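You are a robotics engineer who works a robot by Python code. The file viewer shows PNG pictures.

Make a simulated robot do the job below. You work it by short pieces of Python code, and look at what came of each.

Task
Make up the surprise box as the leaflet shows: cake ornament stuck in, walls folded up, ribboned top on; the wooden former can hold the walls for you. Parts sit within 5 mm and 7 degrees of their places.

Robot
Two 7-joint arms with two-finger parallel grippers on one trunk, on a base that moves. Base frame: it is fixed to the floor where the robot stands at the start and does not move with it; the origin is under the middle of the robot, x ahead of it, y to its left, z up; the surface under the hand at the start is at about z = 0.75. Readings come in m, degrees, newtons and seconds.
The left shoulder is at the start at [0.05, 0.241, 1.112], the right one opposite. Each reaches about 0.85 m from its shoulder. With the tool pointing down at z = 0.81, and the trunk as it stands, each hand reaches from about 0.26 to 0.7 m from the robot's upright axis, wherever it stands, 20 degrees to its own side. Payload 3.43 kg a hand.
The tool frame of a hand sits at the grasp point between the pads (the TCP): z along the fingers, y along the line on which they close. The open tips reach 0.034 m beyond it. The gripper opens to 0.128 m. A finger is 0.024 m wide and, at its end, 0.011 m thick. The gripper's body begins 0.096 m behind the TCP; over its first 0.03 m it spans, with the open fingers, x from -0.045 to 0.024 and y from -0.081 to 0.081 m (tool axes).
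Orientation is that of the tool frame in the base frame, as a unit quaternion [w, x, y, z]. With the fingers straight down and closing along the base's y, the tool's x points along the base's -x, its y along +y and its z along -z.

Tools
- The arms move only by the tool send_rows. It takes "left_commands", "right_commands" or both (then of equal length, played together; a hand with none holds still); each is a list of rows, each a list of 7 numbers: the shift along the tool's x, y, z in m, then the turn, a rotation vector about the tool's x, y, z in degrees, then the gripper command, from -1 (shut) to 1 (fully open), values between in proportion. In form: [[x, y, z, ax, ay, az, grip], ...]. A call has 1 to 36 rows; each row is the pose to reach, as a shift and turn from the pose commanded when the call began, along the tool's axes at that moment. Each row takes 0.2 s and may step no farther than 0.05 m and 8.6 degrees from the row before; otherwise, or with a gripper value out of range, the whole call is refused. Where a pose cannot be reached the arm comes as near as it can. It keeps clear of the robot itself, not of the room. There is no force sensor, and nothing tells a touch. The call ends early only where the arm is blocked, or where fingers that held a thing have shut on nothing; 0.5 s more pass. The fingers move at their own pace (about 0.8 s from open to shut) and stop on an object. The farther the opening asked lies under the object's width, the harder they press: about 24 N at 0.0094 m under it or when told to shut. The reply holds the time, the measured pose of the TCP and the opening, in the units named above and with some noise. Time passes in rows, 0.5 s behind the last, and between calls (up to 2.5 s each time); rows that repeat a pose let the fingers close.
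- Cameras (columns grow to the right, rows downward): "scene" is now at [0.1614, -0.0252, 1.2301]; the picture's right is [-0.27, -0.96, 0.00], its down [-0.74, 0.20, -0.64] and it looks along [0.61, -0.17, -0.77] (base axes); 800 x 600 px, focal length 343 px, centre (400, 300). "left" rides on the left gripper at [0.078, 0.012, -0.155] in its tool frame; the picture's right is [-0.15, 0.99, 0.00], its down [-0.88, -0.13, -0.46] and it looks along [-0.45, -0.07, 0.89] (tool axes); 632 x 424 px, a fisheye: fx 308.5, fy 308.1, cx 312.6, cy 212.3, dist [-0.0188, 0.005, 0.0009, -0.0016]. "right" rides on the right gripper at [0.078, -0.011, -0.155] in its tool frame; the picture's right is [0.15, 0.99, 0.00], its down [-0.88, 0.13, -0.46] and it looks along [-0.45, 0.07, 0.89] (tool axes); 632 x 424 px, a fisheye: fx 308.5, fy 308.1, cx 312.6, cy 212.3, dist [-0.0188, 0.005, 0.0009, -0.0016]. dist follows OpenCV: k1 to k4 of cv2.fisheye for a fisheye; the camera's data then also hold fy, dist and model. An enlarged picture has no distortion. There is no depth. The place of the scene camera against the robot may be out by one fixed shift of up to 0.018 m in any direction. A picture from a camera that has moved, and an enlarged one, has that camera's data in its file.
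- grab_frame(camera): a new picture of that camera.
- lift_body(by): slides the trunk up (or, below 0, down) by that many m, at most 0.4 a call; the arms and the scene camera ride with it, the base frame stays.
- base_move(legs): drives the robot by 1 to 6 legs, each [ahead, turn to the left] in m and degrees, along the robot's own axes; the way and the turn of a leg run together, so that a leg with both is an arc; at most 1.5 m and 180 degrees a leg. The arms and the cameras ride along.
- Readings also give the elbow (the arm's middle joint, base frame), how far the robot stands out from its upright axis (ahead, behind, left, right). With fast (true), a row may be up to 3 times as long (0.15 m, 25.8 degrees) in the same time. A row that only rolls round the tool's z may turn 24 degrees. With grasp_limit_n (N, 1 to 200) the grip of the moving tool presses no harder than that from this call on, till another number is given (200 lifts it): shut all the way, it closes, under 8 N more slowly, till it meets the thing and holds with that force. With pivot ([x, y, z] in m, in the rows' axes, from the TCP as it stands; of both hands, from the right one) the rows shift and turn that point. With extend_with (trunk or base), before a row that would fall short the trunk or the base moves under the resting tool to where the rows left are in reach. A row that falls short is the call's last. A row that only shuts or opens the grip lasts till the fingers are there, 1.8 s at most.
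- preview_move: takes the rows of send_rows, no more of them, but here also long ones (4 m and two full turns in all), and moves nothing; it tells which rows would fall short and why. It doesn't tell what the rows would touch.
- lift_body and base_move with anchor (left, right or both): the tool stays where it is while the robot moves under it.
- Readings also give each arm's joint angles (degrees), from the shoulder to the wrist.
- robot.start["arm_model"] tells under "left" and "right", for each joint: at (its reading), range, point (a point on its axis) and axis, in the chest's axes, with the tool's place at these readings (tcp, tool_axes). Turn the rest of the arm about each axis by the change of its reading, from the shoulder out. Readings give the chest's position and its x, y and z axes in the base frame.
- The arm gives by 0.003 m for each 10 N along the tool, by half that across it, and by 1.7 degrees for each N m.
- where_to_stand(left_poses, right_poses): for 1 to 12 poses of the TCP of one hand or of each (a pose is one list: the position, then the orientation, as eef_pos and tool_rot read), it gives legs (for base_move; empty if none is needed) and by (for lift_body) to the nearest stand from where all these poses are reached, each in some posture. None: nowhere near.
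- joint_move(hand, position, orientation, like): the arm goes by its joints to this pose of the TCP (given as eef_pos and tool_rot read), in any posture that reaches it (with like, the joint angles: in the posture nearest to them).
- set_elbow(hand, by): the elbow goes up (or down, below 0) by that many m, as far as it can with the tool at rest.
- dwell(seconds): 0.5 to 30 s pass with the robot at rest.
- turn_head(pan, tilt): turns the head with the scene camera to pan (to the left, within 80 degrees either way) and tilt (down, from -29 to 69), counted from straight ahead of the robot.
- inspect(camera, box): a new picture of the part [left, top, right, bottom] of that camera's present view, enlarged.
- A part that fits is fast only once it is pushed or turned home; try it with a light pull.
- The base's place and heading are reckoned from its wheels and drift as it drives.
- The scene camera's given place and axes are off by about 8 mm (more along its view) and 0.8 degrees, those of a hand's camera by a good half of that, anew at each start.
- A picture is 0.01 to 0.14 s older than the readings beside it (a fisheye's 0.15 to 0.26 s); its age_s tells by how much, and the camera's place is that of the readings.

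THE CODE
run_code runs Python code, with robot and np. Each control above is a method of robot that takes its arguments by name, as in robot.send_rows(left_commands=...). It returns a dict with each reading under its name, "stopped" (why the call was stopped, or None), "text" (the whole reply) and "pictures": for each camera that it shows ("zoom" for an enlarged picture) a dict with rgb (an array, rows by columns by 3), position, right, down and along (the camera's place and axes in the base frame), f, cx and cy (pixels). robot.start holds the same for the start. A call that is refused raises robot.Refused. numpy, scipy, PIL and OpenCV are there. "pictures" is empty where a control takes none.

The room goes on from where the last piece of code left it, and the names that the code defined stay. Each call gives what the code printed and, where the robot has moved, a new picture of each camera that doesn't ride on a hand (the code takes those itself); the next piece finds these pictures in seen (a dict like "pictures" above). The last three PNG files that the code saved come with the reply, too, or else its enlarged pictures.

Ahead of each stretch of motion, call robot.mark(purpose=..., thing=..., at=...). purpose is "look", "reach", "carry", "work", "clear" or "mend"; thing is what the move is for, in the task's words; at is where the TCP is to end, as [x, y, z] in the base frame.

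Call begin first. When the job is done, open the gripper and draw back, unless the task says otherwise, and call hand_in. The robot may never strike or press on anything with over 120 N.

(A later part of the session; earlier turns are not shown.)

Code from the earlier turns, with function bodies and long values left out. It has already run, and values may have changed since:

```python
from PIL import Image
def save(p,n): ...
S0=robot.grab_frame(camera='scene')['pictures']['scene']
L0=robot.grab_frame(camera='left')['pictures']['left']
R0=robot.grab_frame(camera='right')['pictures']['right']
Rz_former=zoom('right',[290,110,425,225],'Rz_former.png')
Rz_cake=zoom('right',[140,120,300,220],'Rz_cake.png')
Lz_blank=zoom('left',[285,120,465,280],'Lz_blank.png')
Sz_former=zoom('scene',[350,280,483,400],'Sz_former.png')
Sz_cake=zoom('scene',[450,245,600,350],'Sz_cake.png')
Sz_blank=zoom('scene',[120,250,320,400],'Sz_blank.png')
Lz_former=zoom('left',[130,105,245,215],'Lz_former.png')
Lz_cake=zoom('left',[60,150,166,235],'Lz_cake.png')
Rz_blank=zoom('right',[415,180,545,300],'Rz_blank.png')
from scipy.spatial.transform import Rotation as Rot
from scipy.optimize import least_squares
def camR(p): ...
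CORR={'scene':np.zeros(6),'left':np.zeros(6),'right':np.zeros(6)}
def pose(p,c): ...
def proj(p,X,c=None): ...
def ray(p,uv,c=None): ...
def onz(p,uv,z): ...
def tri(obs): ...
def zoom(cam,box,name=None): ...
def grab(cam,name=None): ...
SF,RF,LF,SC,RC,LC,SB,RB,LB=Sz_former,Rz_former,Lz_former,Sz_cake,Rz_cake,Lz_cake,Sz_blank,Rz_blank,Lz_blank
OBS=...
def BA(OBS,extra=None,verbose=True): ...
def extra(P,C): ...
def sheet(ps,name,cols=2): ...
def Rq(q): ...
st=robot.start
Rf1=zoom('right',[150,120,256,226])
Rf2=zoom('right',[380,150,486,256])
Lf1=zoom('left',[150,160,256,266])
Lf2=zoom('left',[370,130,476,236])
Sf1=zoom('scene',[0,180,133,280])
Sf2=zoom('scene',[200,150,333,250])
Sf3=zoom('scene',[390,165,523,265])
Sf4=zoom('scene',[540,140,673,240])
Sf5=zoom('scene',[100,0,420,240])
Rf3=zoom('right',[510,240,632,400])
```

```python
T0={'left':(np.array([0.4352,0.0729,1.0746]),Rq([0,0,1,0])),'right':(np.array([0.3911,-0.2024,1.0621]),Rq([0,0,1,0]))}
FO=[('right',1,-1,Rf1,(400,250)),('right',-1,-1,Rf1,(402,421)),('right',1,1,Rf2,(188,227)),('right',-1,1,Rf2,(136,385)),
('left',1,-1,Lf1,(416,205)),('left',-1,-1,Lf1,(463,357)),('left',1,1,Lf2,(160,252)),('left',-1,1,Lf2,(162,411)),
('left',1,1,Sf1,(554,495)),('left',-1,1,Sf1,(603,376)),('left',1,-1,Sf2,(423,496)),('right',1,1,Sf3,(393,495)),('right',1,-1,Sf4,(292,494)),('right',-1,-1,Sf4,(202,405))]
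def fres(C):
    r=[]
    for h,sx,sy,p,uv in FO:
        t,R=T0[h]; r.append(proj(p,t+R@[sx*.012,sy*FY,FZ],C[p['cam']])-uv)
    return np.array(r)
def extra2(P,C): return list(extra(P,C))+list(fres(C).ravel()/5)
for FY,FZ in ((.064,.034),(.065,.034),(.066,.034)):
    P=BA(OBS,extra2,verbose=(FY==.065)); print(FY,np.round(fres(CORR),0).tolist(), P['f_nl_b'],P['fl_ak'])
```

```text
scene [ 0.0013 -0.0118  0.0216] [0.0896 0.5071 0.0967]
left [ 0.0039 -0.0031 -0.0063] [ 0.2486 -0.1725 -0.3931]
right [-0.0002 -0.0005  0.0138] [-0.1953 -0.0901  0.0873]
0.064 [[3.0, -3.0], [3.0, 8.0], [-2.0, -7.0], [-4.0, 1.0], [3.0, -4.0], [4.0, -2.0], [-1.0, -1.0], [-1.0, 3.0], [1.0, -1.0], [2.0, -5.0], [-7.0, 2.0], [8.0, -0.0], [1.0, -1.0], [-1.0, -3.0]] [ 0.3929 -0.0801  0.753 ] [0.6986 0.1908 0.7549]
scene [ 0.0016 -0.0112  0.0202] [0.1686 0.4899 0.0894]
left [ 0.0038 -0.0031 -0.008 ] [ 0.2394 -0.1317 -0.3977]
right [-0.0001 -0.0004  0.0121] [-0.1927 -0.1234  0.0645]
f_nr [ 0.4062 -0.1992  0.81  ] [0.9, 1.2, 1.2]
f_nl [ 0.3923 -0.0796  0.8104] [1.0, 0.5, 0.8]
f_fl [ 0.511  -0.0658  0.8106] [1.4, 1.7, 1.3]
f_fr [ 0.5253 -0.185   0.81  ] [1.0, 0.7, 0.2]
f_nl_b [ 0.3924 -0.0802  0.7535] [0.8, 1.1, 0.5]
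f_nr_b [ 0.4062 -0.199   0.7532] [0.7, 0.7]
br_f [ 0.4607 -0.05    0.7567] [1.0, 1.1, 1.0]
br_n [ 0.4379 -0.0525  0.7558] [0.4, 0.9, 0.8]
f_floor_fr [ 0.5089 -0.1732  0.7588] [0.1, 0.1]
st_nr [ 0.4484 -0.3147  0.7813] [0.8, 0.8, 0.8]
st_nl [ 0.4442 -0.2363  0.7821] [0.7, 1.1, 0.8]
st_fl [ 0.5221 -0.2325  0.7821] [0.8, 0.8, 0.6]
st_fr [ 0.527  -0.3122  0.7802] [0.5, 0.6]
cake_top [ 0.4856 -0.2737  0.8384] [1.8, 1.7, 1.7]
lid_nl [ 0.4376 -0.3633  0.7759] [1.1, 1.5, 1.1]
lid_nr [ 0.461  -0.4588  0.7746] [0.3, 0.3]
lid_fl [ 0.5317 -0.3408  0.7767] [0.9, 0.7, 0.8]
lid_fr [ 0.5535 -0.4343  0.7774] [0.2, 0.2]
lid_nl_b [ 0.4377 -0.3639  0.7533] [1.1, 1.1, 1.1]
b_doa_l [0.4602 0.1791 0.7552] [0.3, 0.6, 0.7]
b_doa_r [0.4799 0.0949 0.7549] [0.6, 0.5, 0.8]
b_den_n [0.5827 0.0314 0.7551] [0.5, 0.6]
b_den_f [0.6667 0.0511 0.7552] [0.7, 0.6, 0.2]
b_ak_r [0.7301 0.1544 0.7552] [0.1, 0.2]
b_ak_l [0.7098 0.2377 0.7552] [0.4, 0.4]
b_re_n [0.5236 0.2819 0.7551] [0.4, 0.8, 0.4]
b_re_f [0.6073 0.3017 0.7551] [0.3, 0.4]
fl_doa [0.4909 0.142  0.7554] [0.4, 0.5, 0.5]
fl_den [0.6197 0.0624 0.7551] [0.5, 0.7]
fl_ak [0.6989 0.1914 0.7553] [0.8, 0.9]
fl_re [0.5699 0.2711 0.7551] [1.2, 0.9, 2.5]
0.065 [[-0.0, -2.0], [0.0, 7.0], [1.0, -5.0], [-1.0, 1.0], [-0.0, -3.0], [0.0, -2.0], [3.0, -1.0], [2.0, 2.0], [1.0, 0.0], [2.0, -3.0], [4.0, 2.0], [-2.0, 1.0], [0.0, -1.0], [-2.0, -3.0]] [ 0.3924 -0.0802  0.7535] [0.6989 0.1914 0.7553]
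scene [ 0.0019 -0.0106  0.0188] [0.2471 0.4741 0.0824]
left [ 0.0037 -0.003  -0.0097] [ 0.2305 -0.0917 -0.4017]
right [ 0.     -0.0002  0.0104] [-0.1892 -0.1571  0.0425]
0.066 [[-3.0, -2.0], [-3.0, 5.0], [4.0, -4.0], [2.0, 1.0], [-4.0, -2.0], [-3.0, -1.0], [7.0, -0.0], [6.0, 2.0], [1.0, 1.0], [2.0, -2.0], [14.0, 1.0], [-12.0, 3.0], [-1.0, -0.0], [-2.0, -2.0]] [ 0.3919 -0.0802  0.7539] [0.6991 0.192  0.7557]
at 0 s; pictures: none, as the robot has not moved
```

```python
import cv2
FY,FZ=.065,.034
P=BA(OBS,extra2,verbose=False)
lp=[tri([(SF,(192,117)),(RF,(327,572)),(LF,(540,543))]),tri([(SF,(41,178)),(RF,(470,566)),(Lf1,(621,218))]),tri([(SC,(197,152)),(RC,(394,500)),(LC,(467,475))]),tri([(SC,(442,77)),(LC,(290,514))]),tri([(Sf3,(711,426)),(RC,(264,594)),(LC,(347,585))]),tri([(SF,(20,204)),(RF,(490,551))])]
print('leaflet',np.array(lp))
def Rz(d): return Rot.from_euler('z',d,degrees=True).as_matrix()
def circ(c,r,z,n=48): 
    a=np.linspace(0,2*np.pi,n+1); return np.c_[c[0]+r*np.cos(a),c[1]+r*np.sin(a),np.full(n+1,z)]
def sq(c,h,yaw,z):
    q=np.array([[1,1,0],[1,-1,0],[-1,-1,0],[-1,1,0],[1,1,0]])*h@Rz(yaw).T; return q+[c[0],c[1],z]
def overlay(p,curves,name=None,g=0.8):
    im=(255*(np.asarray(p['rgb'])/255.)**g).astype(np.uint8).copy()
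    for i,cv in enumerate(curves):
        uv=proj(p,np.array(cv)); cv2.polylines(im,[np.round(uv*16).astype(np.int32)],False,[(0,255,0),(0,255,255),(255,255,0)][i%3],1,cv2.LINE_AA,4)
    if name: Image.fromarray(im).save(name)
    return {'rgb':im}
fc=np.mean([P[k] for k in('f_nr','f_nl','f_fl','f_fr')],0); print('former',fc)
print('leaflet in former axes',(np.array(lp)-fc)@Rz(6.7))
for nm,o in {'cham_bot far wall right end':[(SF,(453,93)),(LF,(285,514)),(RF,(139,491))],'cham top far wall right end':[(SF,(446,59)),(LF,(282,540)),(RF,(139,522))],'cham top near wall left end':[(SF,(303,427)),(LF,(393,192)),(RF,(463,218))],'cham top left wall far end':[(SF,(162,166)),(LF,(526,461)),(RF,(438,512))],'cham bot right near':[(SF,(591,316)),(LF,(160,274)),(RF,(151,222))]}.items():
    X=tri(o); print(nm,X,(X-fc)@Rz(6.7))
cc=P['cake_top'][:2]; z0=0.782
cur=[circ(cc,.024,z0),circ(cc,.024,z0+.02),circ(cc,.0175,z0+.02),circ(cc,.0175,z0+.036),circ(cc,.011,z0+.036),circ(cc,.011,z0+.05)]
Sc2=zoom('scene',[445,265,545,340]);Rc2=zoom('right',[220,138,290,208]);Lc2=zoom('left',[95,160,155,220])
sheet([overlay(Sc2,cur,g=1.2),overlay(Rc2,cur,g=1.2),overlay(Lc2,cur,g=1.2),Sc2],'cake.png')
def qz(yaw):
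    q=Rot.from_matrix(Rz(yaw)@Rq([0,0,1,0])).as_quat(); return [q[3],q[0],q[1],q[2]]
print(robot.where_to_stand(right_poses=[[.4856,-.274,.838]+qz(10),[.595,.1665,.81]+qz(13),[.595,.1665,.92]+qz(13),[.459,-.132,.81]+qz(7),[.496,-.399,.81]+qz(13),[.459,-.132,.95]+qz(7)])['text'])
```

```text
scene [ 0.0016 -0.0112  0.0202] [0.1686 0.4899 0.0894]
left [ 0.0038 -0.0031 -0.008 ] [ 0.2394 -0.1317 -0.3977]
right [-0.0001 -0.0004  0.0121] [-0.1927 -0.1234  0.0645]
leaflet [[ 0.5476 -0.0946  0.7693]
 [ 0.5397 -0.0404  0.7642]
 [ 0.5721 -0.3139  0.7676]
 [ 0.5805 -0.413   0.7708]
 [ 0.6022 -0.3608  0.8134]
 [ 0.5363 -0.0316  0.7569]]
former [ 0.4587 -0.1324  0.8102]
leaflet in former axes [[ 0.0927  0.0271 -0.0409]
 [ 0.0912  0.082  -0.046 ]
 [ 0.0915 -0.1935 -0.0426]
 [ 0.0882 -0.2929 -0.0394]
 [ 0.1159 -0.2436  0.0031]
 [ 0.0888  0.091  -0.0534]]
cham_bot far wall right end [ 0.5099 -0.1731  0.8004] [ 0.0461 -0.0463 -0.0099]
cham top far wall right end [ 0.5164 -0.1722  0.81  ] [ 0.0527 -0.0463 -0.0003]
cham top near wall left end [ 0.4022 -0.0924  0.8094] [-0.0515  0.0463 -0.0008]
cham top left wall far end [ 0.4981 -0.075   0.8109] [0.0459 0.0525 0.0007]
cham bot right near [ 0.4189 -0.1838  0.8003] [-0.0456 -0.0464 -0.0099]
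legs: [[0.0, 63.4], [0.1677, 0.0], [0.0, -48.4]]
by: 0.0
at 0 s; pictures: scene, cake.png
```

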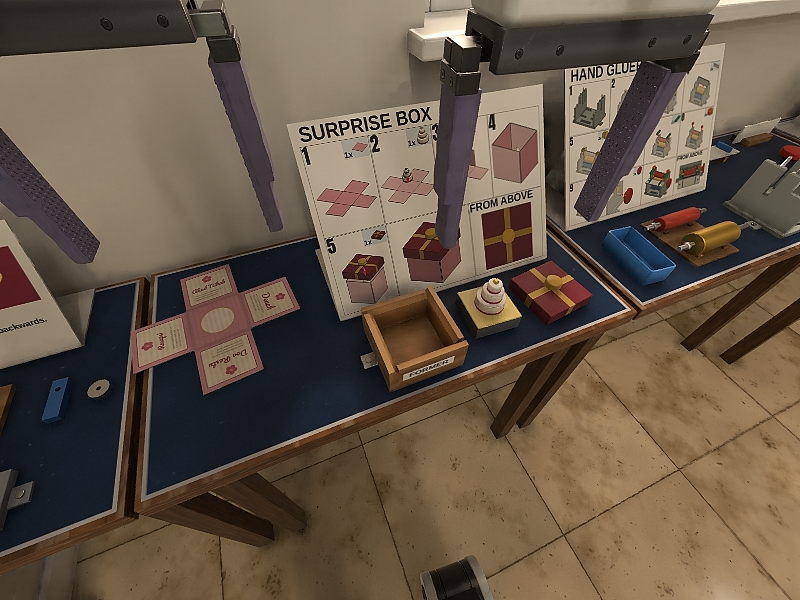

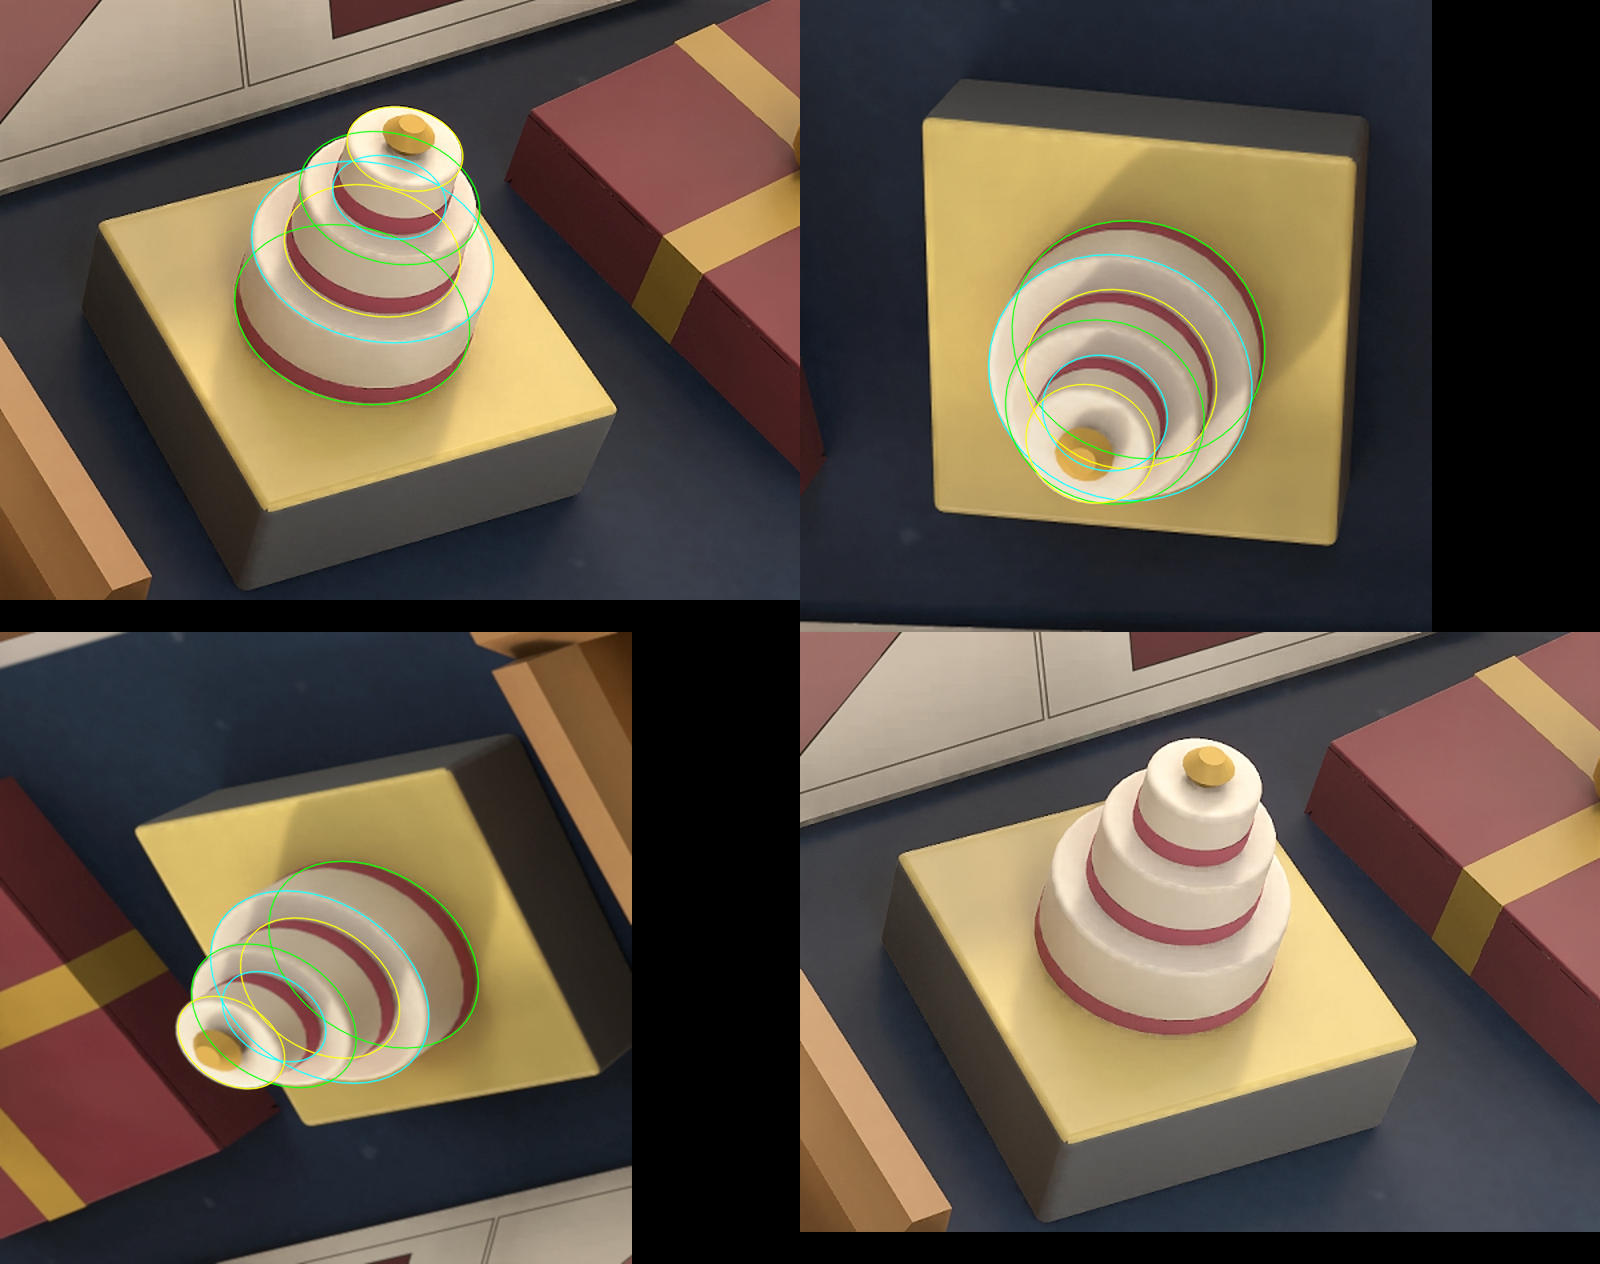

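```python
AM=robot.start['arm_model']
def fk(h,q,full=False):
    m=AM[h]; R=np.eye(3); t=np.zeros(3); pts=[]
    for i in range(7):
        a=np.array(m['axis'][i]); a=a/np.linalg.norm(a); pt=np.array(m['point'][i]); pts.append(R@pt+t)
        Ri=Rot.from_rotvec(a*np.radians(q[i]-m['at'][i])).as_matrix()
        t=t+R@(pt-Ri@pt); R=R@Ri
    out=(R@np.array(m['tcp'])+t,R@np.array(m['tool_axes']).T)
    return out+(np.array(pts),) if full else out
def ik(h,X,Rt,base,q0=None,cz=1.1122):
    B=Rz(base[2]); Xl=(np.array(X)-[base[0],base[1],cz])@B; Rl=B.T@Rt
    rg=np.array(AM[h]['range']); mid=rg.mean(1); hw=(rg[:,1]-rg[:,0])/2
    q0=np.clip(AM[h]['at'] if q0 is None else q0,rg[:,0]+.5,rg[:,1]-.5)
    def res(q):
        t,R=fk(h,q); return np.r_[(t-Xl)*1000,Rot.from_matrix(R.T@Rl).as_rotvec()*300,0.3*((q-mid)/hw)**4]
    s=least_squares(res,q0,bounds=(rg[:,0],rg[:,1])); return s.x,np.linalg.norm(s.fun[:6])
def Rd(yaw): return Rz(yaw)@Rq([0,0,1,0])
print('wheel',onz(S0,(470,557),0.1),onz(S0,(420,573),0.1),'legs',onz(S0,(262,546),0),onz(S0,(300,531),0),onz(S0,(497,437),0),'edge',onz(S0,(135,512),.753),onz(S0,(637,311),.753), 'back',onz(S0,(150,277),.753))
tg=[([.4856,-.274,.838],10),([.595,.1665,.81],13),([.595,.1665,.9],13),([.459,-.132,.81],7),([.496,-.399,.81],13),([.459,-.132,.93],7)]
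for d,a in ((.12,0),(.10,12),(.10,20),(.12,15),(.08,25),(.13,10)):
    b=(d*np.cos(np.radians(a/2)),d*np.sin(np.radians(a/2)),a); print(d,a)
    for X,y in tg:
        q,e=ik('right',X,Rd(y),b); print('  ',np.round(q),round(e,1))
```

```text
wheel [ 0.1854 -0.2308  0.1   ] [ 0.1898 -0.0945  0.1   ] legs [0.3731 0.3217 0.    ] [0.38   0.2125 0.    ] [ 0.4706 -0.4721  0.    ] edge [0.3288 0.2453 0.753 ] [ 0.4222 -0.5315  0.753 ] back [0.7352 0.2947 0.753 ]
0.12 0
   [  90.   66.  -98.  124.  -95.   84. -132.] 0.0
   [  81.  -23.  -90.   41.  -98.   85. -129.] 6.2
   [  93.  -23.  -90.   42.  -87.   91. -128.] 4.5
   [  89.   40. -103.  125.  -98.   79. -101.] 0.0
   [  76.   81.  -88.  113.  -96.   81. -160.] 0.0
   [ 112.   40. -102.  126.  -75.   82. -104.] 0.0
0.1 12
   [  70.   86.  -77.  130.  -96.   85. -135.] 0.0
   [  86.   -4.  -98.   57.  -89.   82. -120.] 0.0
   [  98.   -3.  -99.   59.  -78.   86. -120.] 0.0
   [  85.   59.  -99.  133. -101.   82. -100.] 0.0
   [  25.  104.  -48.  116.  -88.   65. -164.] 0.0
   [ 112.   59. -102.  133.  -77.   87. -102.] 0.0
0.1 20
   [  23.  110.  -43.  134.  -89.   64. -137.] 0.0
   [  88.   11. -100.   72.  -88.   80. -112.] 0.0
   [ 101.   11. -102.   73.  -77.   84. -112.] 0.0
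   [  77.   73.  -93.  140. -104.   83.  -99.] 0.0
   [  53.  115.  -79.  119.  -88.   63. -168.] 0.0
   [ 112.   73. -100.  140.  -77.   92. -100.] 0.0
0.12 15
   [   4.  108.  -22.  136.  -89.   64. -134.] 0.0
   [  88.    3. -100.   69.  -89.   80. -112.] 0.0
   [ 100.    4. -101.   71.  -77.   84. -113.] 0.0
   [  82.   65.  -98.  139. -104.   83.  -96.] 0.0
   [  43.  111.  -68.  121.  -88.   62. -165.] 0.0
   [ 113.   65. -101.  140.  -76.   89.  -98.] 0.0
0.08 25
   [  39.  113.  -59.  133.  -89.   65. -140.] 0.0
   [  88.   18. -100.   74.  -89.   80. -112.] 0.0
   [ 101.   18. -103.   75.  -78.   84. -112.] 0.0
   [  70.   81.  -85.  140. -104.   83. -102.] 0.0
   [  60.  119.  -86.  117.  -87.   63. -171.] 0.0
   [ 108.   81.  -95.  140.  -78.   96. -102.] 0.0
0.13 10
   [  67.   87.  -76.  134.  -97.   85. -132.] 0.0
   [  87.   -5.  -98.   63.  -90.   81. -115.] 0.0
   [  99.   -4.  -99.   65.  -77.   85. -115.] 0.0
   [  85.   56. -101.  137. -103.   82.  -95.] 0.0
   [  25.  106.  -49.  121.  -89.   63. -162.] 0.0
   [ 113.   57. -102.  137.  -76.   86.  -98.] 0.0
at 0 s; pictures: none, as the robot has not moved
```

```python
robot.mark(purpose='reach',thing='cake ornament',at=[0.519,-0.082,1.062])
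r=robot.base_move(legs=[[0.09,15]]); print(r['text'])
st1=r
S1=grab('scene');L1=grab('left');R1=grab('right')
sheet([L1,R1],'lr.png')
for p in (S1,L1,R1): print(p['position'],p['right'],p['along'])
```

```text
t: 1.6
left_eef_pos: [0.493, 0.1965, 1.074]
left_tool_rot: [0.0, -0.131, 0.991, -0.001]
left_width: 0.1281
left_joint angles: [114.7, 22.2, -86.3, 88.6, -67.0, 103.0, -110.1]
left_elbow: [0.3088, 0.421, 1.2349]
right_eef_pos: [0.5228, -0.0821, 1.0605]
right_tool_rot: [0.0, -0.129, 0.992, 0.0]
right_width: 0.1281
right_joint angles: [101.4, 45.0, -68.5, 108.1, -71.6, 114.9, -111.0]
right_elbow: [0.4763, -0.35, 1.1651]
trunk travel left (down, up): [-0.283, 0.118]
robot x, y, heading: [0.0935, 0.0121, 15.2]
stands out: [0.48, 0.28, 0.4, 0.516]
chest position: [0.0916, 0.012, 1.1128]
chest axes: [[0.9661, 0.2583, -0.0002], [-0.2583, 0.9661, -0.0002], [0.0001, 0.0002, 1.0]]
head pan, tilt: [-15.4, 50.4]
[0.2542 0.03   1.23  ] [-0.0072 -1.      0.0002] [ 0.6372 -0.0047 -0.7707]
[0.4145 0.1871 1.2301] [-0.115   0.9933  0.0001] [ 0.4529  0.0525 -0.89  ]
[ 0.4497 -0.1127  1.2167] [-0.3954  0.9186  0.001 ] [ 0.4184  0.181  -0.89  ]
at 2 s; pictures: scene, lr.png
```

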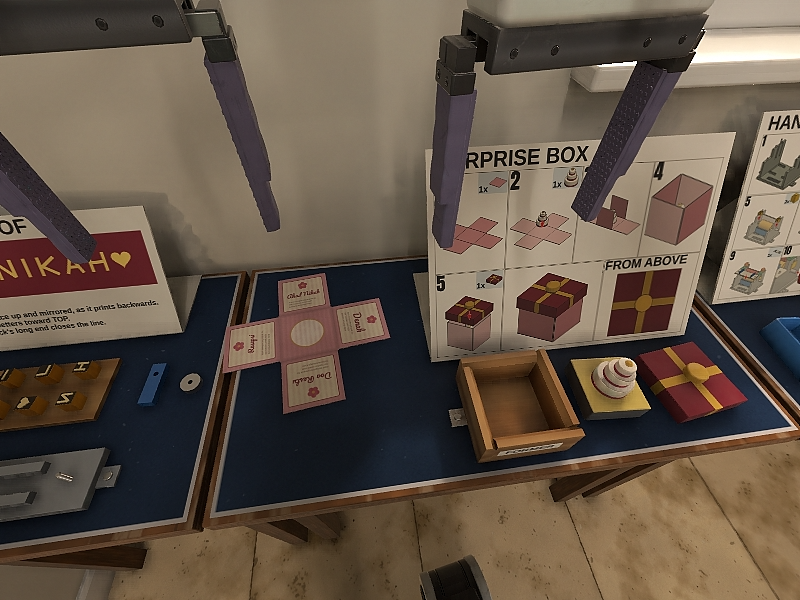

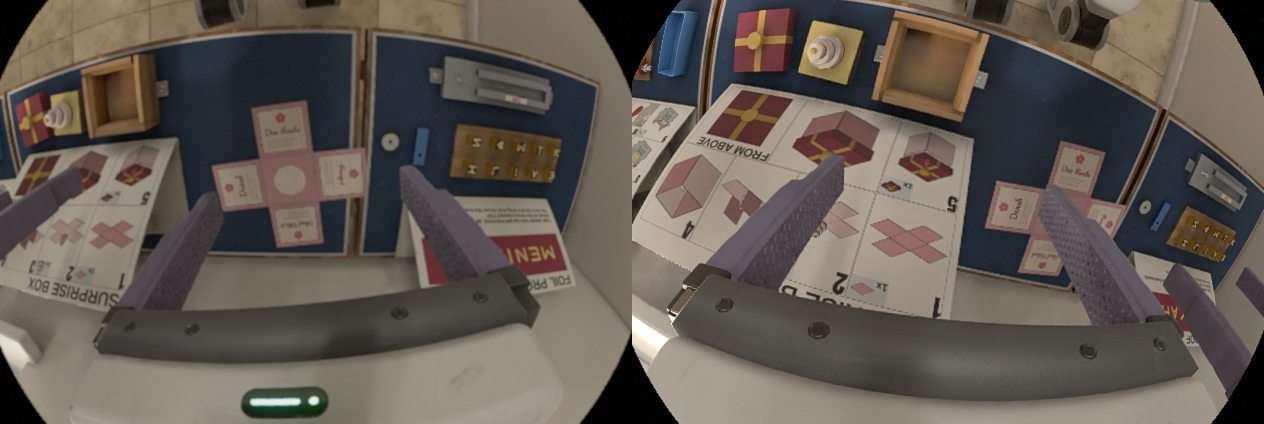

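```python
SF1=zoom('scene',[435,340,608,470],'a.png');SC1=zoom('scene',[562,315,755,460],'b.png');SB1=zoom('scene',[205,265,410,419],'c.png')
```

```text
at 2 s; pictures: a.png, b.png, c.png
```

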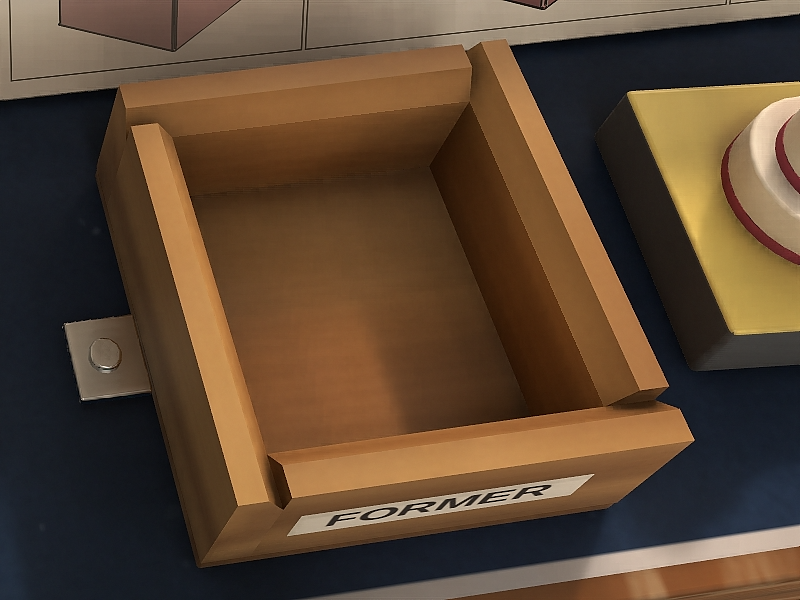

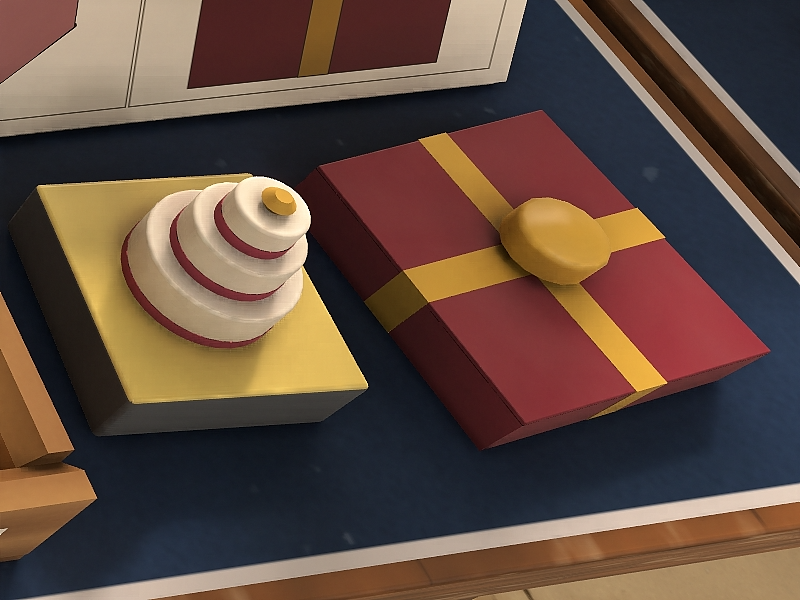

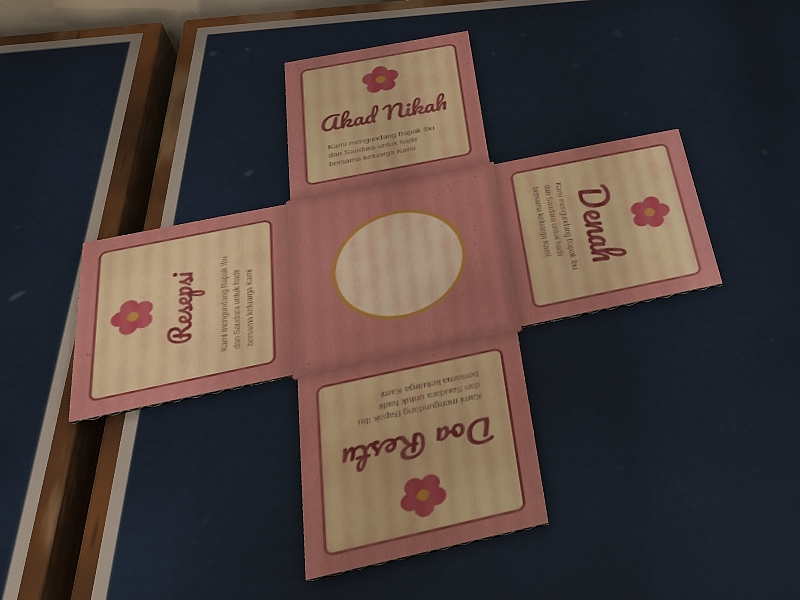

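```python
RF1=zoom('right',[235,2,363,130],'a.png');RC1=zoom('right',[95,0,240,100],'b.png');RB1=zoom('right',[345,132,497,284],'c.png')
```

```text
at 2 s; pictures: a.png, b.png, c.png
```

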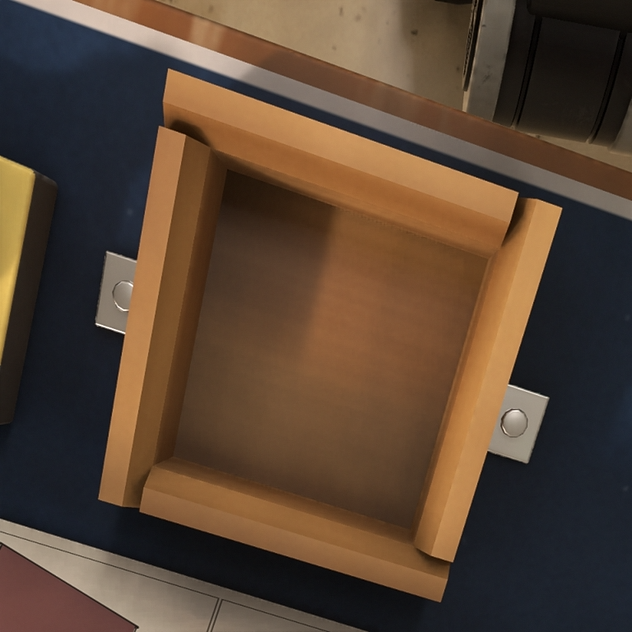

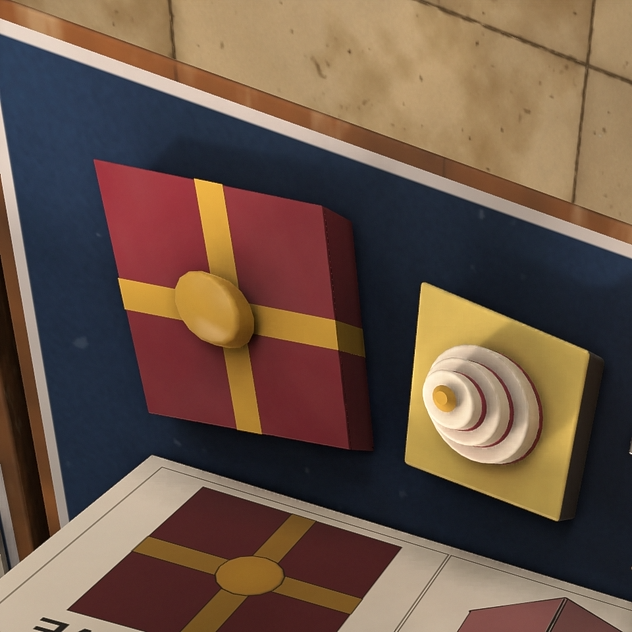

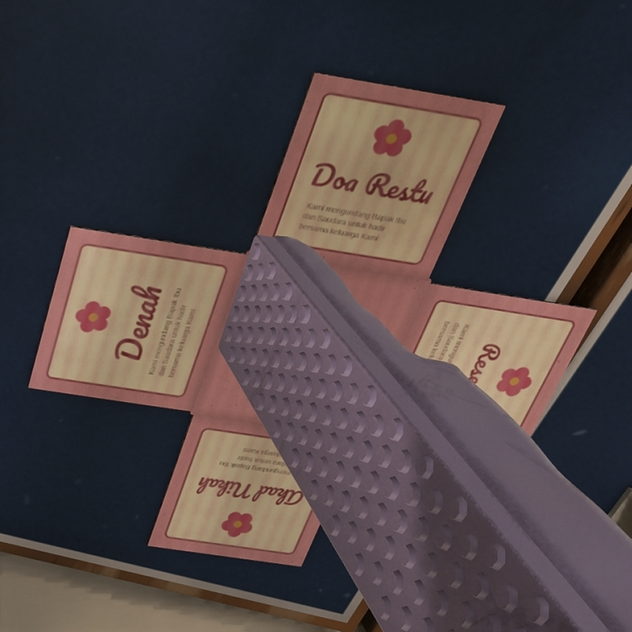

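```python
LF1=zoom('left',[72,45,178,151],'a.png');LB1=zoom('left',[205,90,375,260],'b.png');z=zoom('scene',[420,125,745,368],'c.png')
```

```text
at 2 s; pictures: a.png, b.png, c.png
```

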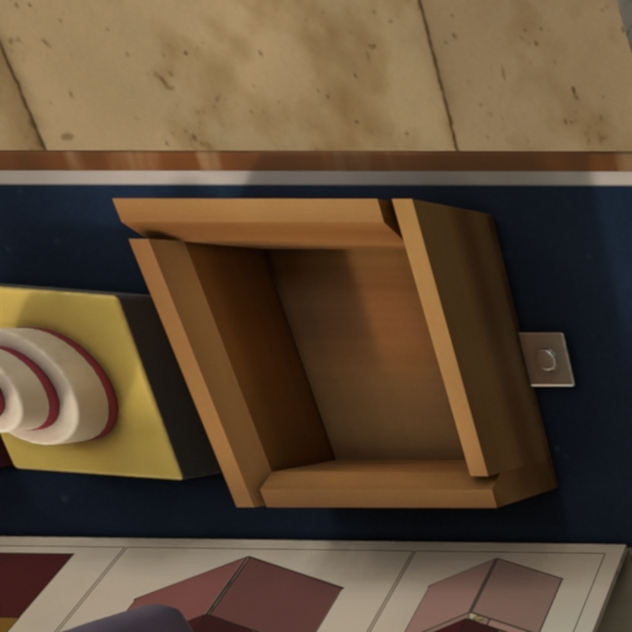

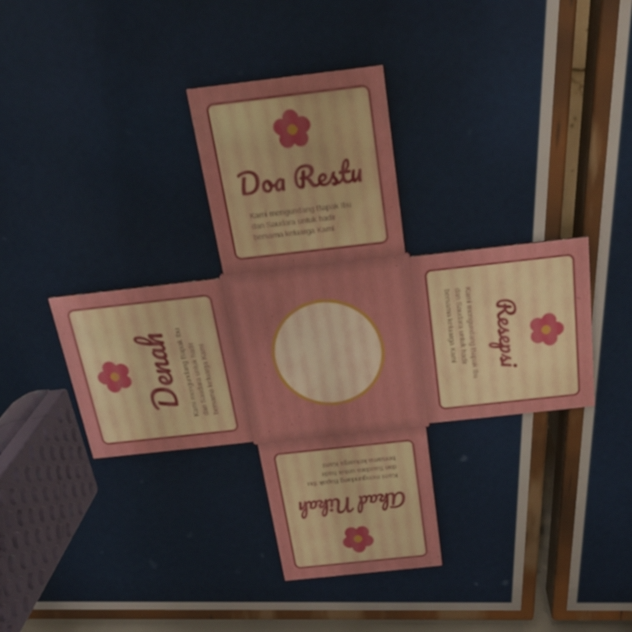

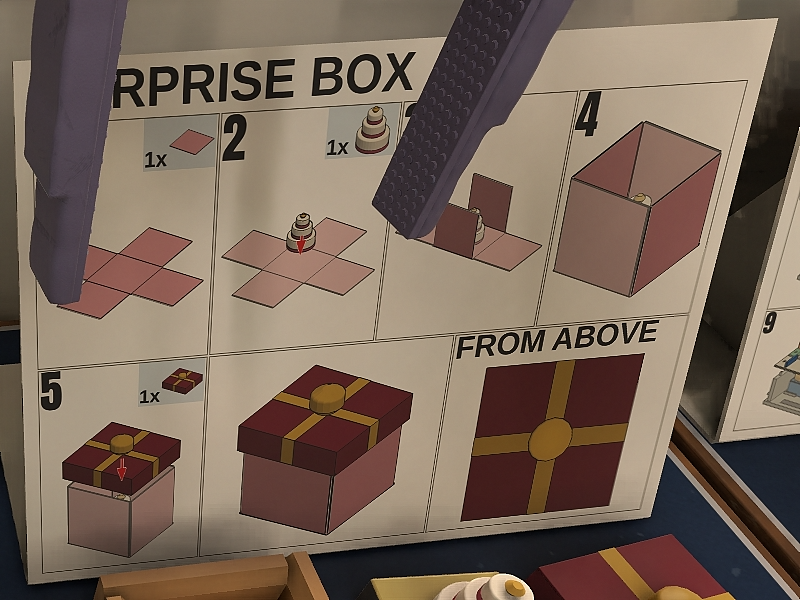

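```python
NEW={
'f_nr':[(SF1,(695,440)),(RF1,(168,69)),(LF1,(113,198))],
'f_nl':[(SF1,(237,505)),(RF1,(562,207)),(LF1,(412,199))],
'f_fl':[(SF1,(119,86)),(RF1,(441,602)),(LF1,(497,508))],
'f_fr':[(SF1,(505,39)),(RF1,(99,499)),(LF1,(236,507))],
'f_nl_b':[(SF1,(199,568)),(LF1,(490,214))],
'f_nr_b':[(SF1,(608,507))],
'br_f':[(SF1,(63,323)),(RF1,(528,463)),(LF1,(575,387))],
'br_n':[(SF1,(81,400)),(RF1,(549,397)),(LF1,(563,333))],
'f_floor_fr':[(SF1,(430,166)),(RF1,(173,457)),(LF1,(335,460))],
'st_nr':[(SC1,(368,387)),(RC1,(422,282))],
'st_nl':[(SC1,(131,403)),(RC1,(589,351)),(LF1,(116,294))],
'st_fl':[(SC1,(37,185)),(RC1,(560,521)),(LF1,(183,479))],
'st_fr':[(RC1,(405,464))],
'cake_top':[(SC1,(284,197)),(RC1,(440,398))],
'lid_nl':[(SC1,(524,425)),(RC1,(322,205))],
'lid_nr':[(SC1,(770,351)),(RC1,(94,159))],
'lid_fl':[(SC1,(319,166)),(RC1,(349,449))],
'lid_fr':[(SC1,(541,110)),(RC1,(149,413))],
'lid_nl_b':[(SC1,(484,450)),(RC1,(350,219))],
'b_doa_l':[(SB1,(306,579)),(RB1,(505,106)),(LB1,(383,65))],
'b_doa_r':[(SB1,(548,523)),(RB1,(314,73)),(LB1,(187,89))],
'b_den_n':[(SB1,(722,283)),(RB1,(71,227)),(LB1,(49,298))],
'b_den_f':[(SB1,(678,129)),(RB1,(28,388)),(LB1,(95,458))],
'b_ak_r':[(SB1,(468,31)),(RB1,(148,546)),(LB1,(285,580))],
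'b_ak_l':[(SB1,(285,62)),(RB1,(302,566)),(LB1,(442,565))],
'b_re_n':[(SB1,(69,421)),(RB1,(596,310)),(LB1,(588,237))],
'b_re_f':[(SB1,(83,242)),(LB1,(594,406))],
'fl_doa':[(SB1,(423,495)),(RB1,(392,138)),(LB1,(292,129))],
'fl_den':[(SB1,(650,212)),(RB1,(93,317)),(LB1,(115,376))],
'fl_ak':[(SB1,(380,79)),(RB1,(237,524)),(LB1,(358,539))],
'fl_re':[(SB1,(132,317)),(RB1,(514,381)),(LB1,(547,329))],
}
for k in NEW: OBS[k]=OBS[k]+NEW[k]
def shot(p): return (p['cam'],)+tuple(np.round(p['position'],4))
OLD={shot(p) for p in (S0,L0,R0)}
print({shot(p) for o in OBS.values() for p,_ in o})
SH={}
def BA2(verbose=True):
    names=list(OBS); cams=['scene','left','right']
    X0=np.array([P[n] if n in P else tri(OBS[n]) for n in names])
    shots=sorted({shot(p) for o in OBS.values() for p,_ in o}); ns=len(shots)
    sig={'scene':np.array([.01,.01,.015]+[np.radians(.6)]*3),'left':np.array([.003,.003,.008]+[np.radians(.35)]*3)}; sig['right']=sig['left']
    ss=np.array([.0007]*3+[np.radians(.05)]*3)
    def unpack(x):
        C={c:x[6*i:6*i+6] for i,c in enumerate(cams)}; d=x[18:21]; H={s:x[21+6*i:27+6*i] for i,s in enumerate(shots)}
        return C,d,H,dict(zip(names,x[21+6*ns:].reshape(-1,3)))
    def rp(p,X,C,d,H):
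        s=shot(p)
        if s in OLD: X=np.array([X[0]+d[0]-d[2]*X[1],X[1]+d[1]+d[2]*X[0],X[2]])
        return proj(p,X,C[p['cam']]+H[s])
    G={}
    for i,n in enumerate(names):
        for p,uv in OBS[n]: G.setdefault(id(p),[p,[],[]]); G[id(p)][1].append(i); G[id(p)][2].append(uv)
    def res(x):
        C,d,H,PP=unpack(x); r=[]; XX=x[21+6*ns:].reshape(-1,3)
        for p,ii,uv in G.values():
            X=XX[ii]; s=shot(p)
            if s in OLD: X=np.c_[X[:,0]+d[0]-d[2]*X[:,1],X[:,1]+d[1]+d[2]*X[:,0],X[:,2]]
            r+=list(((proj(p,X,C[p['cam']]+H[s])-uv)/1.2).ravel())
        for c in cams: r+=list(C[c]/sig[c])
        for s in shots: r+=list(H[s]/ss)
        r+=list(d/[.003,.003,.005]); r+=extra2(PP,C)
        return np.array(r)
    s=least_squares(res,np.r_[np.concatenate([CORR[c] for c in cams]),np.zeros(3+6*ns),X0.ravel()],x_scale=0.001,max_nfev=8)
    C,d,H,PP=unpack(s.x); CORR.update(C); SH.update(H)
    for c in cams: print(c,CORR[c][:3],np.degrees(CORR[c][3:]))
    print('drift',d)
    for k in H: print(k[0],np.array(k[1:]),H[k][:3],np.degrees(H[k][3:]))
    if verbose:
        for n in names: print(n,PP[n],[round(float(np.linalg.norm(rp(p,PP[n],C,d,H)-uv)),1) for p,uv in OBS[n]])
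    return PP
P=BA2()
def summary():
    global fc,bc,lc,fyaw,byaw,lyaw
    def yw(v): return np.degrees(np.arctan2(v[1],v[0]))
    def sqr(pre):
        a,b,c,d=[P[pre+k] for k in('nr','nl','fl','fr')]; return (a+b+c+d)/4,(yw(c+d-a-b)+yw(b+c-a-d)-90)/2,np.linalg.norm(c+d-a-b)/2,np.linalg.norm(b+c-a-d)/2
    f=sqr('f_');l=sqr('lid_'); fc,fyaw=f[:2]; lc,lyaw=l[:2]
    bc=np.mean([P[k] for k in P if k.startswith('b_') or k.startswith('fl_')],0)
    byaw=(yw(P['fl_ak']-P['fl_doa'])+yw(P['fl_re']-P['fl_den'])-90)/2
    print('former',f,'\nlid',l,'\nblank',bc,byaw,'\ncake',P['cake_top'],np.mean([P['st_'+k] for k in('nr','nl','fl','fr')],0))
summary()
print('pad',onz(LB1,(328,351),bc[2]),onz(SB1,(400,263),bc[2]))
```

```text
{('scene', np.float64(0.2542), np.float64(0.03), np.float64(1.23)), ('scene', np.float64(0.1614), np.float64(-0.0252), np.float64(1.2301)), ('right', np.float64(0.4497), np.float64(-0.1127), np.float64(1.2167)), ('left', np.float64(0.3575), np.float64(0.0837), np.float64(1.2298)), ('left', np.float64(0.4145), np.float64(0.1871), np.float64(1.2301)), ('right', np.float64(0.3133), np.float64(-0.2139), np.float64(1.2172))}
scene [ 0.0023 -0.0111  0.0204] [0.1965 0.3991 0.0831]
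left [ 0.003  -0.0034 -0.0086] [ 0.1362  0.0853 -0.3986]
right [-0.0002 -0.0008  0.0123] [-0.3196 -0.0783  0.0636]
drift [-0.0011 -0.0021 -0.005 ]
left [0.3575 0.0837 1.2298] [ 0.0001  0.0002 -0.0001] [ 0.0077 -0.0116 -0.005 ]
left [0.4145 0.1871 1.2301] [-0.0003  0.0002  0.0001] [-0.0157  0.0054 -0.01  ]
right [ 0.3133 -0.2139  1.2172] [-0.0003 -0.      0.0004] [-0.0006 -0.0126 -0.0079]
right [ 0.4497 -0.1127  1.2167] [ 0.0004  0.     -0.0001] [-0.006   0.0127  0.0169]
scene [ 0.1614 -0.0252  1.2301] [-0.0003  0.0002 -0.0003] [ 0.014  -0.0096 -0.0015]
scene [0.2542 0.03   1.23  ] [ 0.0002  0.     -0.0001] [-0.0201  0.0048  0.0025]
f_nr [ 0.4092 -0.1952  0.8086] [1.1, 0.9, 1.0, 0.6, 0.3, 0.8]
f_nl [ 0.3945 -0.0754  0.8089] [1.2, 0.4, 0.6, 0.9, 1.2, 0.4]
f_fl [ 0.5139 -0.0607  0.8089] [1.4, 1.8, 1.8, 1.0, 0.5, 1.5]
f_fr [ 0.5286 -0.1803  0.8088] [1.4, 0.6, 0.1, 0.3, 0.1, 1.3]
f_nl_b [ 0.3946 -0.0759  0.752 ] [0.6, 1.3, 0.0, 0.6, 0.6]
f_nr_b [ 0.4094 -0.1949  0.7514] [0.9, 0.6, 0.5]
br_f [ 0.4633 -0.045   0.7546] [1.2, 0.8, 1.1, 0.1, 0.8, 1.3]
br_n [ 0.4402 -0.0479  0.7543] [0.1, 1.1, 0.5, 0.2, 0.6, 0.1]
f_floor_fr [ 0.513  -0.1685  0.7568] [1.1, 1.3, 0.6, 1.6, 1.1]
st_nr [ 0.4523 -0.3108  0.7796] [0.6, 0.7, 0.4, 0.2, 0.5]
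st_nl [ 0.4475 -0.232   0.7806] [1.2, 0.9, 1.3, 0.8, 0.6, 1.4]
st_fl [ 0.5263 -0.2279  0.7801] [1.3, 0.4, 1.1, 1.1, 1.9, 0.8]
st_fr [ 0.5315 -0.3076  0.7781] [0.6, 0.8, 1.1]
cake_top [ 0.4894 -0.2697  0.8369] [2.5, 0.9, 1.6, 0.7, 1.5]
lid_nl [ 0.4417 -0.3596  0.7739] [1.8, 1.5, 1.5, 1.1, 1.0]
lid_nr [ 0.465  -0.4541  0.7744] [0.7, 0.5, 0.5, 0.2]
lid_fl [ 0.5365 -0.3366  0.7746] [0.3, 1.1, 0.6, 0.4, 0.8]
lid_fr [ 0.5597 -0.4311  0.7743] [0.4, 0.9, 0.4, 0.7]
lid_nl_b [ 0.4415 -0.3599  0.7519] [0.9, 1.1, 2.2, 0.9, 1.3]
b_doa_l [0.4614 0.1851 0.7531] [0.6, 0.7, 0.2, 0.4, 0.3, 0.7]
b_doa_r [0.4818 0.1006 0.7526] [0.3, 0.3, 0.7, 0.6, 0.5, 0.5]
b_den_n [0.5858 0.0374 0.7529] [0.6, 0.6, 0.3, 0.3, 0.3]
b_den_f [0.6703 0.0579 0.7528] [0.8, 0.4, 0.6, 0.3, 0.6, 0.9]
b_ak_r [0.7334 0.1619 0.7531] [0.5, 0.3, 0.5, 0.5, 0.6]
b_ak_l [0.7127 0.2461 0.7532] [0.5, 0.6, 0.9, 0.9, 0.3]
b_re_n [0.5247 0.2891 0.7529] [0.5, 0.5, 0.3, 0.0, 0.4, 0.2]
b_re_f [0.6092 0.3097 0.7529] [0.4, 0.4, 0.5, 0.5]
fl_doa [0.4926 0.1479 0.7535] [0.4, 0.2, 0.4, 0.2, 0.1, 0.4]
fl_den [0.6228 0.0688 0.753 ] [0.4, 0.6, 0.3, 0.2, 0.5]
fl_ak [0.702  0.1991 0.753 ] [1.1, 0.6, 0.3, 0.8, 0.3]
fl_re [0.5718 0.2785 0.7528] [0.9, 0.5, 3.1, 0.3, 0.9, 0.4]
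former (array([ 0.4616, -0.1279,  0.8088]), np.float64(7.029993169402495), np.float64(0.12030361326276781), np.float64(0.1206189777245099)) 
lid (array([ 0.5007, -0.3953,  0.7743]), np.float64(13.722278478151082), np.float64(0.09746923601514929), np.float64(0.09731068168979917)) 
blank [0.5974 0.1735 0.753 ] 13.703639470433984 
cake [ 0.4894 -0.2697  0.8369] [ 0.4894 -0.2696  0.7796]
pad [0.5959 0.1735 0.753 ] [0.5975 0.1734 0.753 ]
at 2 s; pictures: none, as the robot has not moved
```

```python
from scipy.interpolate import CubicSpline, PchipInterpolator
from scipy.spatial.transform import Slerp
CMD={'right':[np.array([0.5224,-0.082,1.0617]),Rd(14.95),0.128],'left':[np.array([0.493,0.196,1.0746]),Rd(15.0),0.128]}
def g_of(w): return float(np.clip(w/0.064-1,-1,1))
def path(h,pts,R=None,w=None,n=10,bez=True):
    p0,R0_,w0=CMD[h]; R=R0_ if R is None else R; w=w0 if w is None else w
    pts=np.array([p0]+[np.array(p,float) for p in pts]); u=np.linspace(0,1,400)
    if bez:
        from math import comb
        k=len(pts)-1; cur=sum(comb(k,i)*((1-u)**(k-i)*u**i)[:,None]*pts[i] for i in range(k+1))
    else:
        d=np.r_[0,np.cumsum(np.linalg.norm(np.diff(pts,axis=0),axis=1))]; cur=PchipInterpolator(d/d[-1],pts)(u)
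    s=np.r_[0,np.cumsum(np.linalg.norm(np.diff(cur,axis=0),axis=1))]+u*1e-9; s/=s[-1]
    sl=Slerp([0,1],Rot.from_matrix([R0_,R])); out=[]
    for i in range(1,n+1):
        t=i/n; a=min(1,t*t*(3-2*t))
        out.append((np.array([np.interp(a,s,cur[:,j]) for j in range(3)]),sl(a).as_matrix(),w0+(w-w0)*a))
    return out
def rows(h,poses):
    p0,R0_,_=CMD[h]
    return [[float(v) for v in np.r_[R0_.T@(p-p0),Rot.from_matrix(R0_.T@R).as_rotvec(degrees=True),g_of(w)]] for p,R,w in poses]
LOG=[]
def report(r):
    print('stopped',r['stopped'],'t',r['t'],'chest',r['chest position'])
    for h in('left','right'):
        R=Rq(r[h+'_tool_rot']); print(h,'cmd',CMD[h][0],'meas',r[h+'_eef_pos'],'d',(np.array(r[h+'_eef_pos'])-CMD[h][0])*1000,'rot',Rot.from_matrix(R@CMD[h][1].T).as_rotvec(degrees=True).round(2),'w',r[h+'_width'],r[h+'_joint angles'])
def go(left=None,right=None,preview=False,**kw):
    a={}
    if left: a['left_commands']=rows('left',left)
    if right: a['right_commands']=rows('right',right)
    if preview:
        r=robot.preview_move(**a); print(r['text']); return r
    r=robot.send_rows(**a,**kw)
    if left: CMD['left']=list(left[-1])
    if right: CMD['right']=list(right[-1])
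    LOG.append((r,{h:list(CMD[h]) for h in CMD})); report(r)
    if r['stopped']: print(r['text'])
    return r
cc=P['cake_top'][:2].copy()
pr=path('right',[[cc[0],cc[1],1.0],[cc[0],cc[1],0.888]],Rd(13.7),0.062,n=10)
pl=path('left',[[0.47,0.44,1.05]],n=10)
go(left=pl,right=pr,preview=True)
```

```text
every row is in reach
at 2 s; pictures: scene
```

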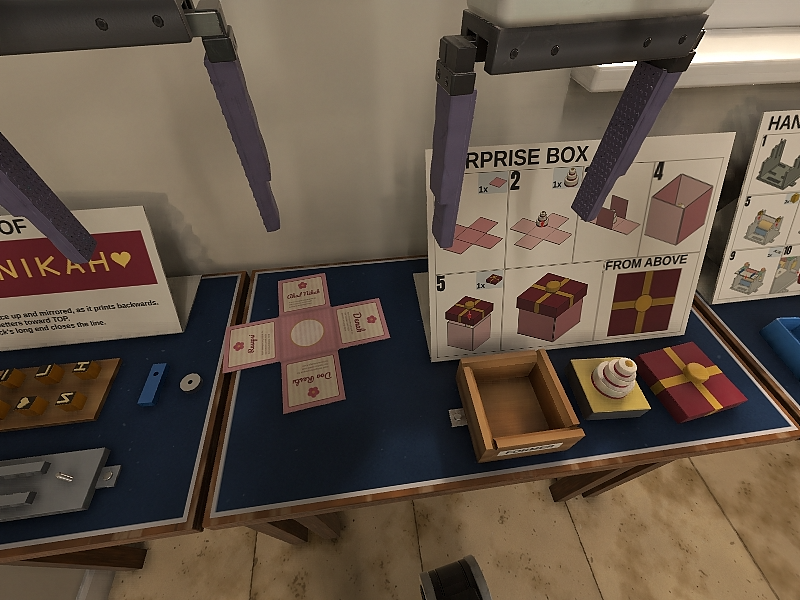

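```python
robot.mark(purpose='reach',thing='cake ornament',at=[float(cc[0]),float(cc[1]),0.836])
r=go(left=pl,right=pr)
S2=grab('scene');L2=grab('left');R2=grab('right')
sheet([L2,R2],'lr.png')
def zoomat(cam,full,X,half,name=None):
    uv=proj(full,np.array(X,float)); H,W=full['rgb'].shape[:2]; hx=half*(4/3 if cam=='scene' else 1)
    u=np.clip(uv[0],hx,W-hx); v=np.clip(uv[1],half,H-half)
    return zoom(cam,[u-hx,v-half,u+hx,v+half],name)
def cakec(c,z0): return [circ(c,.0237,z0),circ(c,.0237,z0+.02),circ(c,.017,z0+.02),circ(c,.017,z0+.036),circ(c,.011,z0+.036),circ(c,.011,z0+.05),circ(c,.0025,z0+.057)]
def tips(h,w=None,p=None):
    t,R,w0=CMD[h]; w=w0 if w is None else w; t=t if p is None else p
    return [np.array([[.012,s*(w/2+.001),0],[.012,s*(w/2+.001),.034],[-.012,s*(w/2+.001),.034],[-.012,s*(w/2+.001),0]])@R.T+t for s in(-1,1)]
Rc3=zoomat('right',R2,[cc[0],cc[1],.83],75); Sc3=zoomat('scene',S2,[cc[0],cc[1],.83],55)
cur=cakec(cc,.780)+tips('right',r['right_width'])
sheet([overlay(Sc3,cur,g=1.2),overlay(Rc3,cur,g=1.2)],'b.png')
print(R2['position'],S2['position'])
```

```text
stopped None t 4.1 chest [0.0919, 0.0119, 1.1131]
left cmd [0.47 0.44 1.05] meas [0.4694, 0.4387, 1.0516] d [-0.6 -1.3  1.6] rot [0.   0.   0.06] w 0.1281 [114.6, 52.3, -92.9, 88.3, -75.1, 106.8, -142.1]
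right cmd [ 0.4894 -0.2697  0.888 ] meas [0.4886, -0.2683, 0.8856] d [-0.7995  1.3835 -2.4   ] rot [0.1  0.13 0.08] w 0.0612 [90.3, 90.3, -88.0, 130.0, -88.3, 91.8, -139.1]
[ 0.4155 -0.2984  1.0427] [0.2545 0.0299 1.2303]
at 4 s; pictures: scene, lr.png, b.png
```

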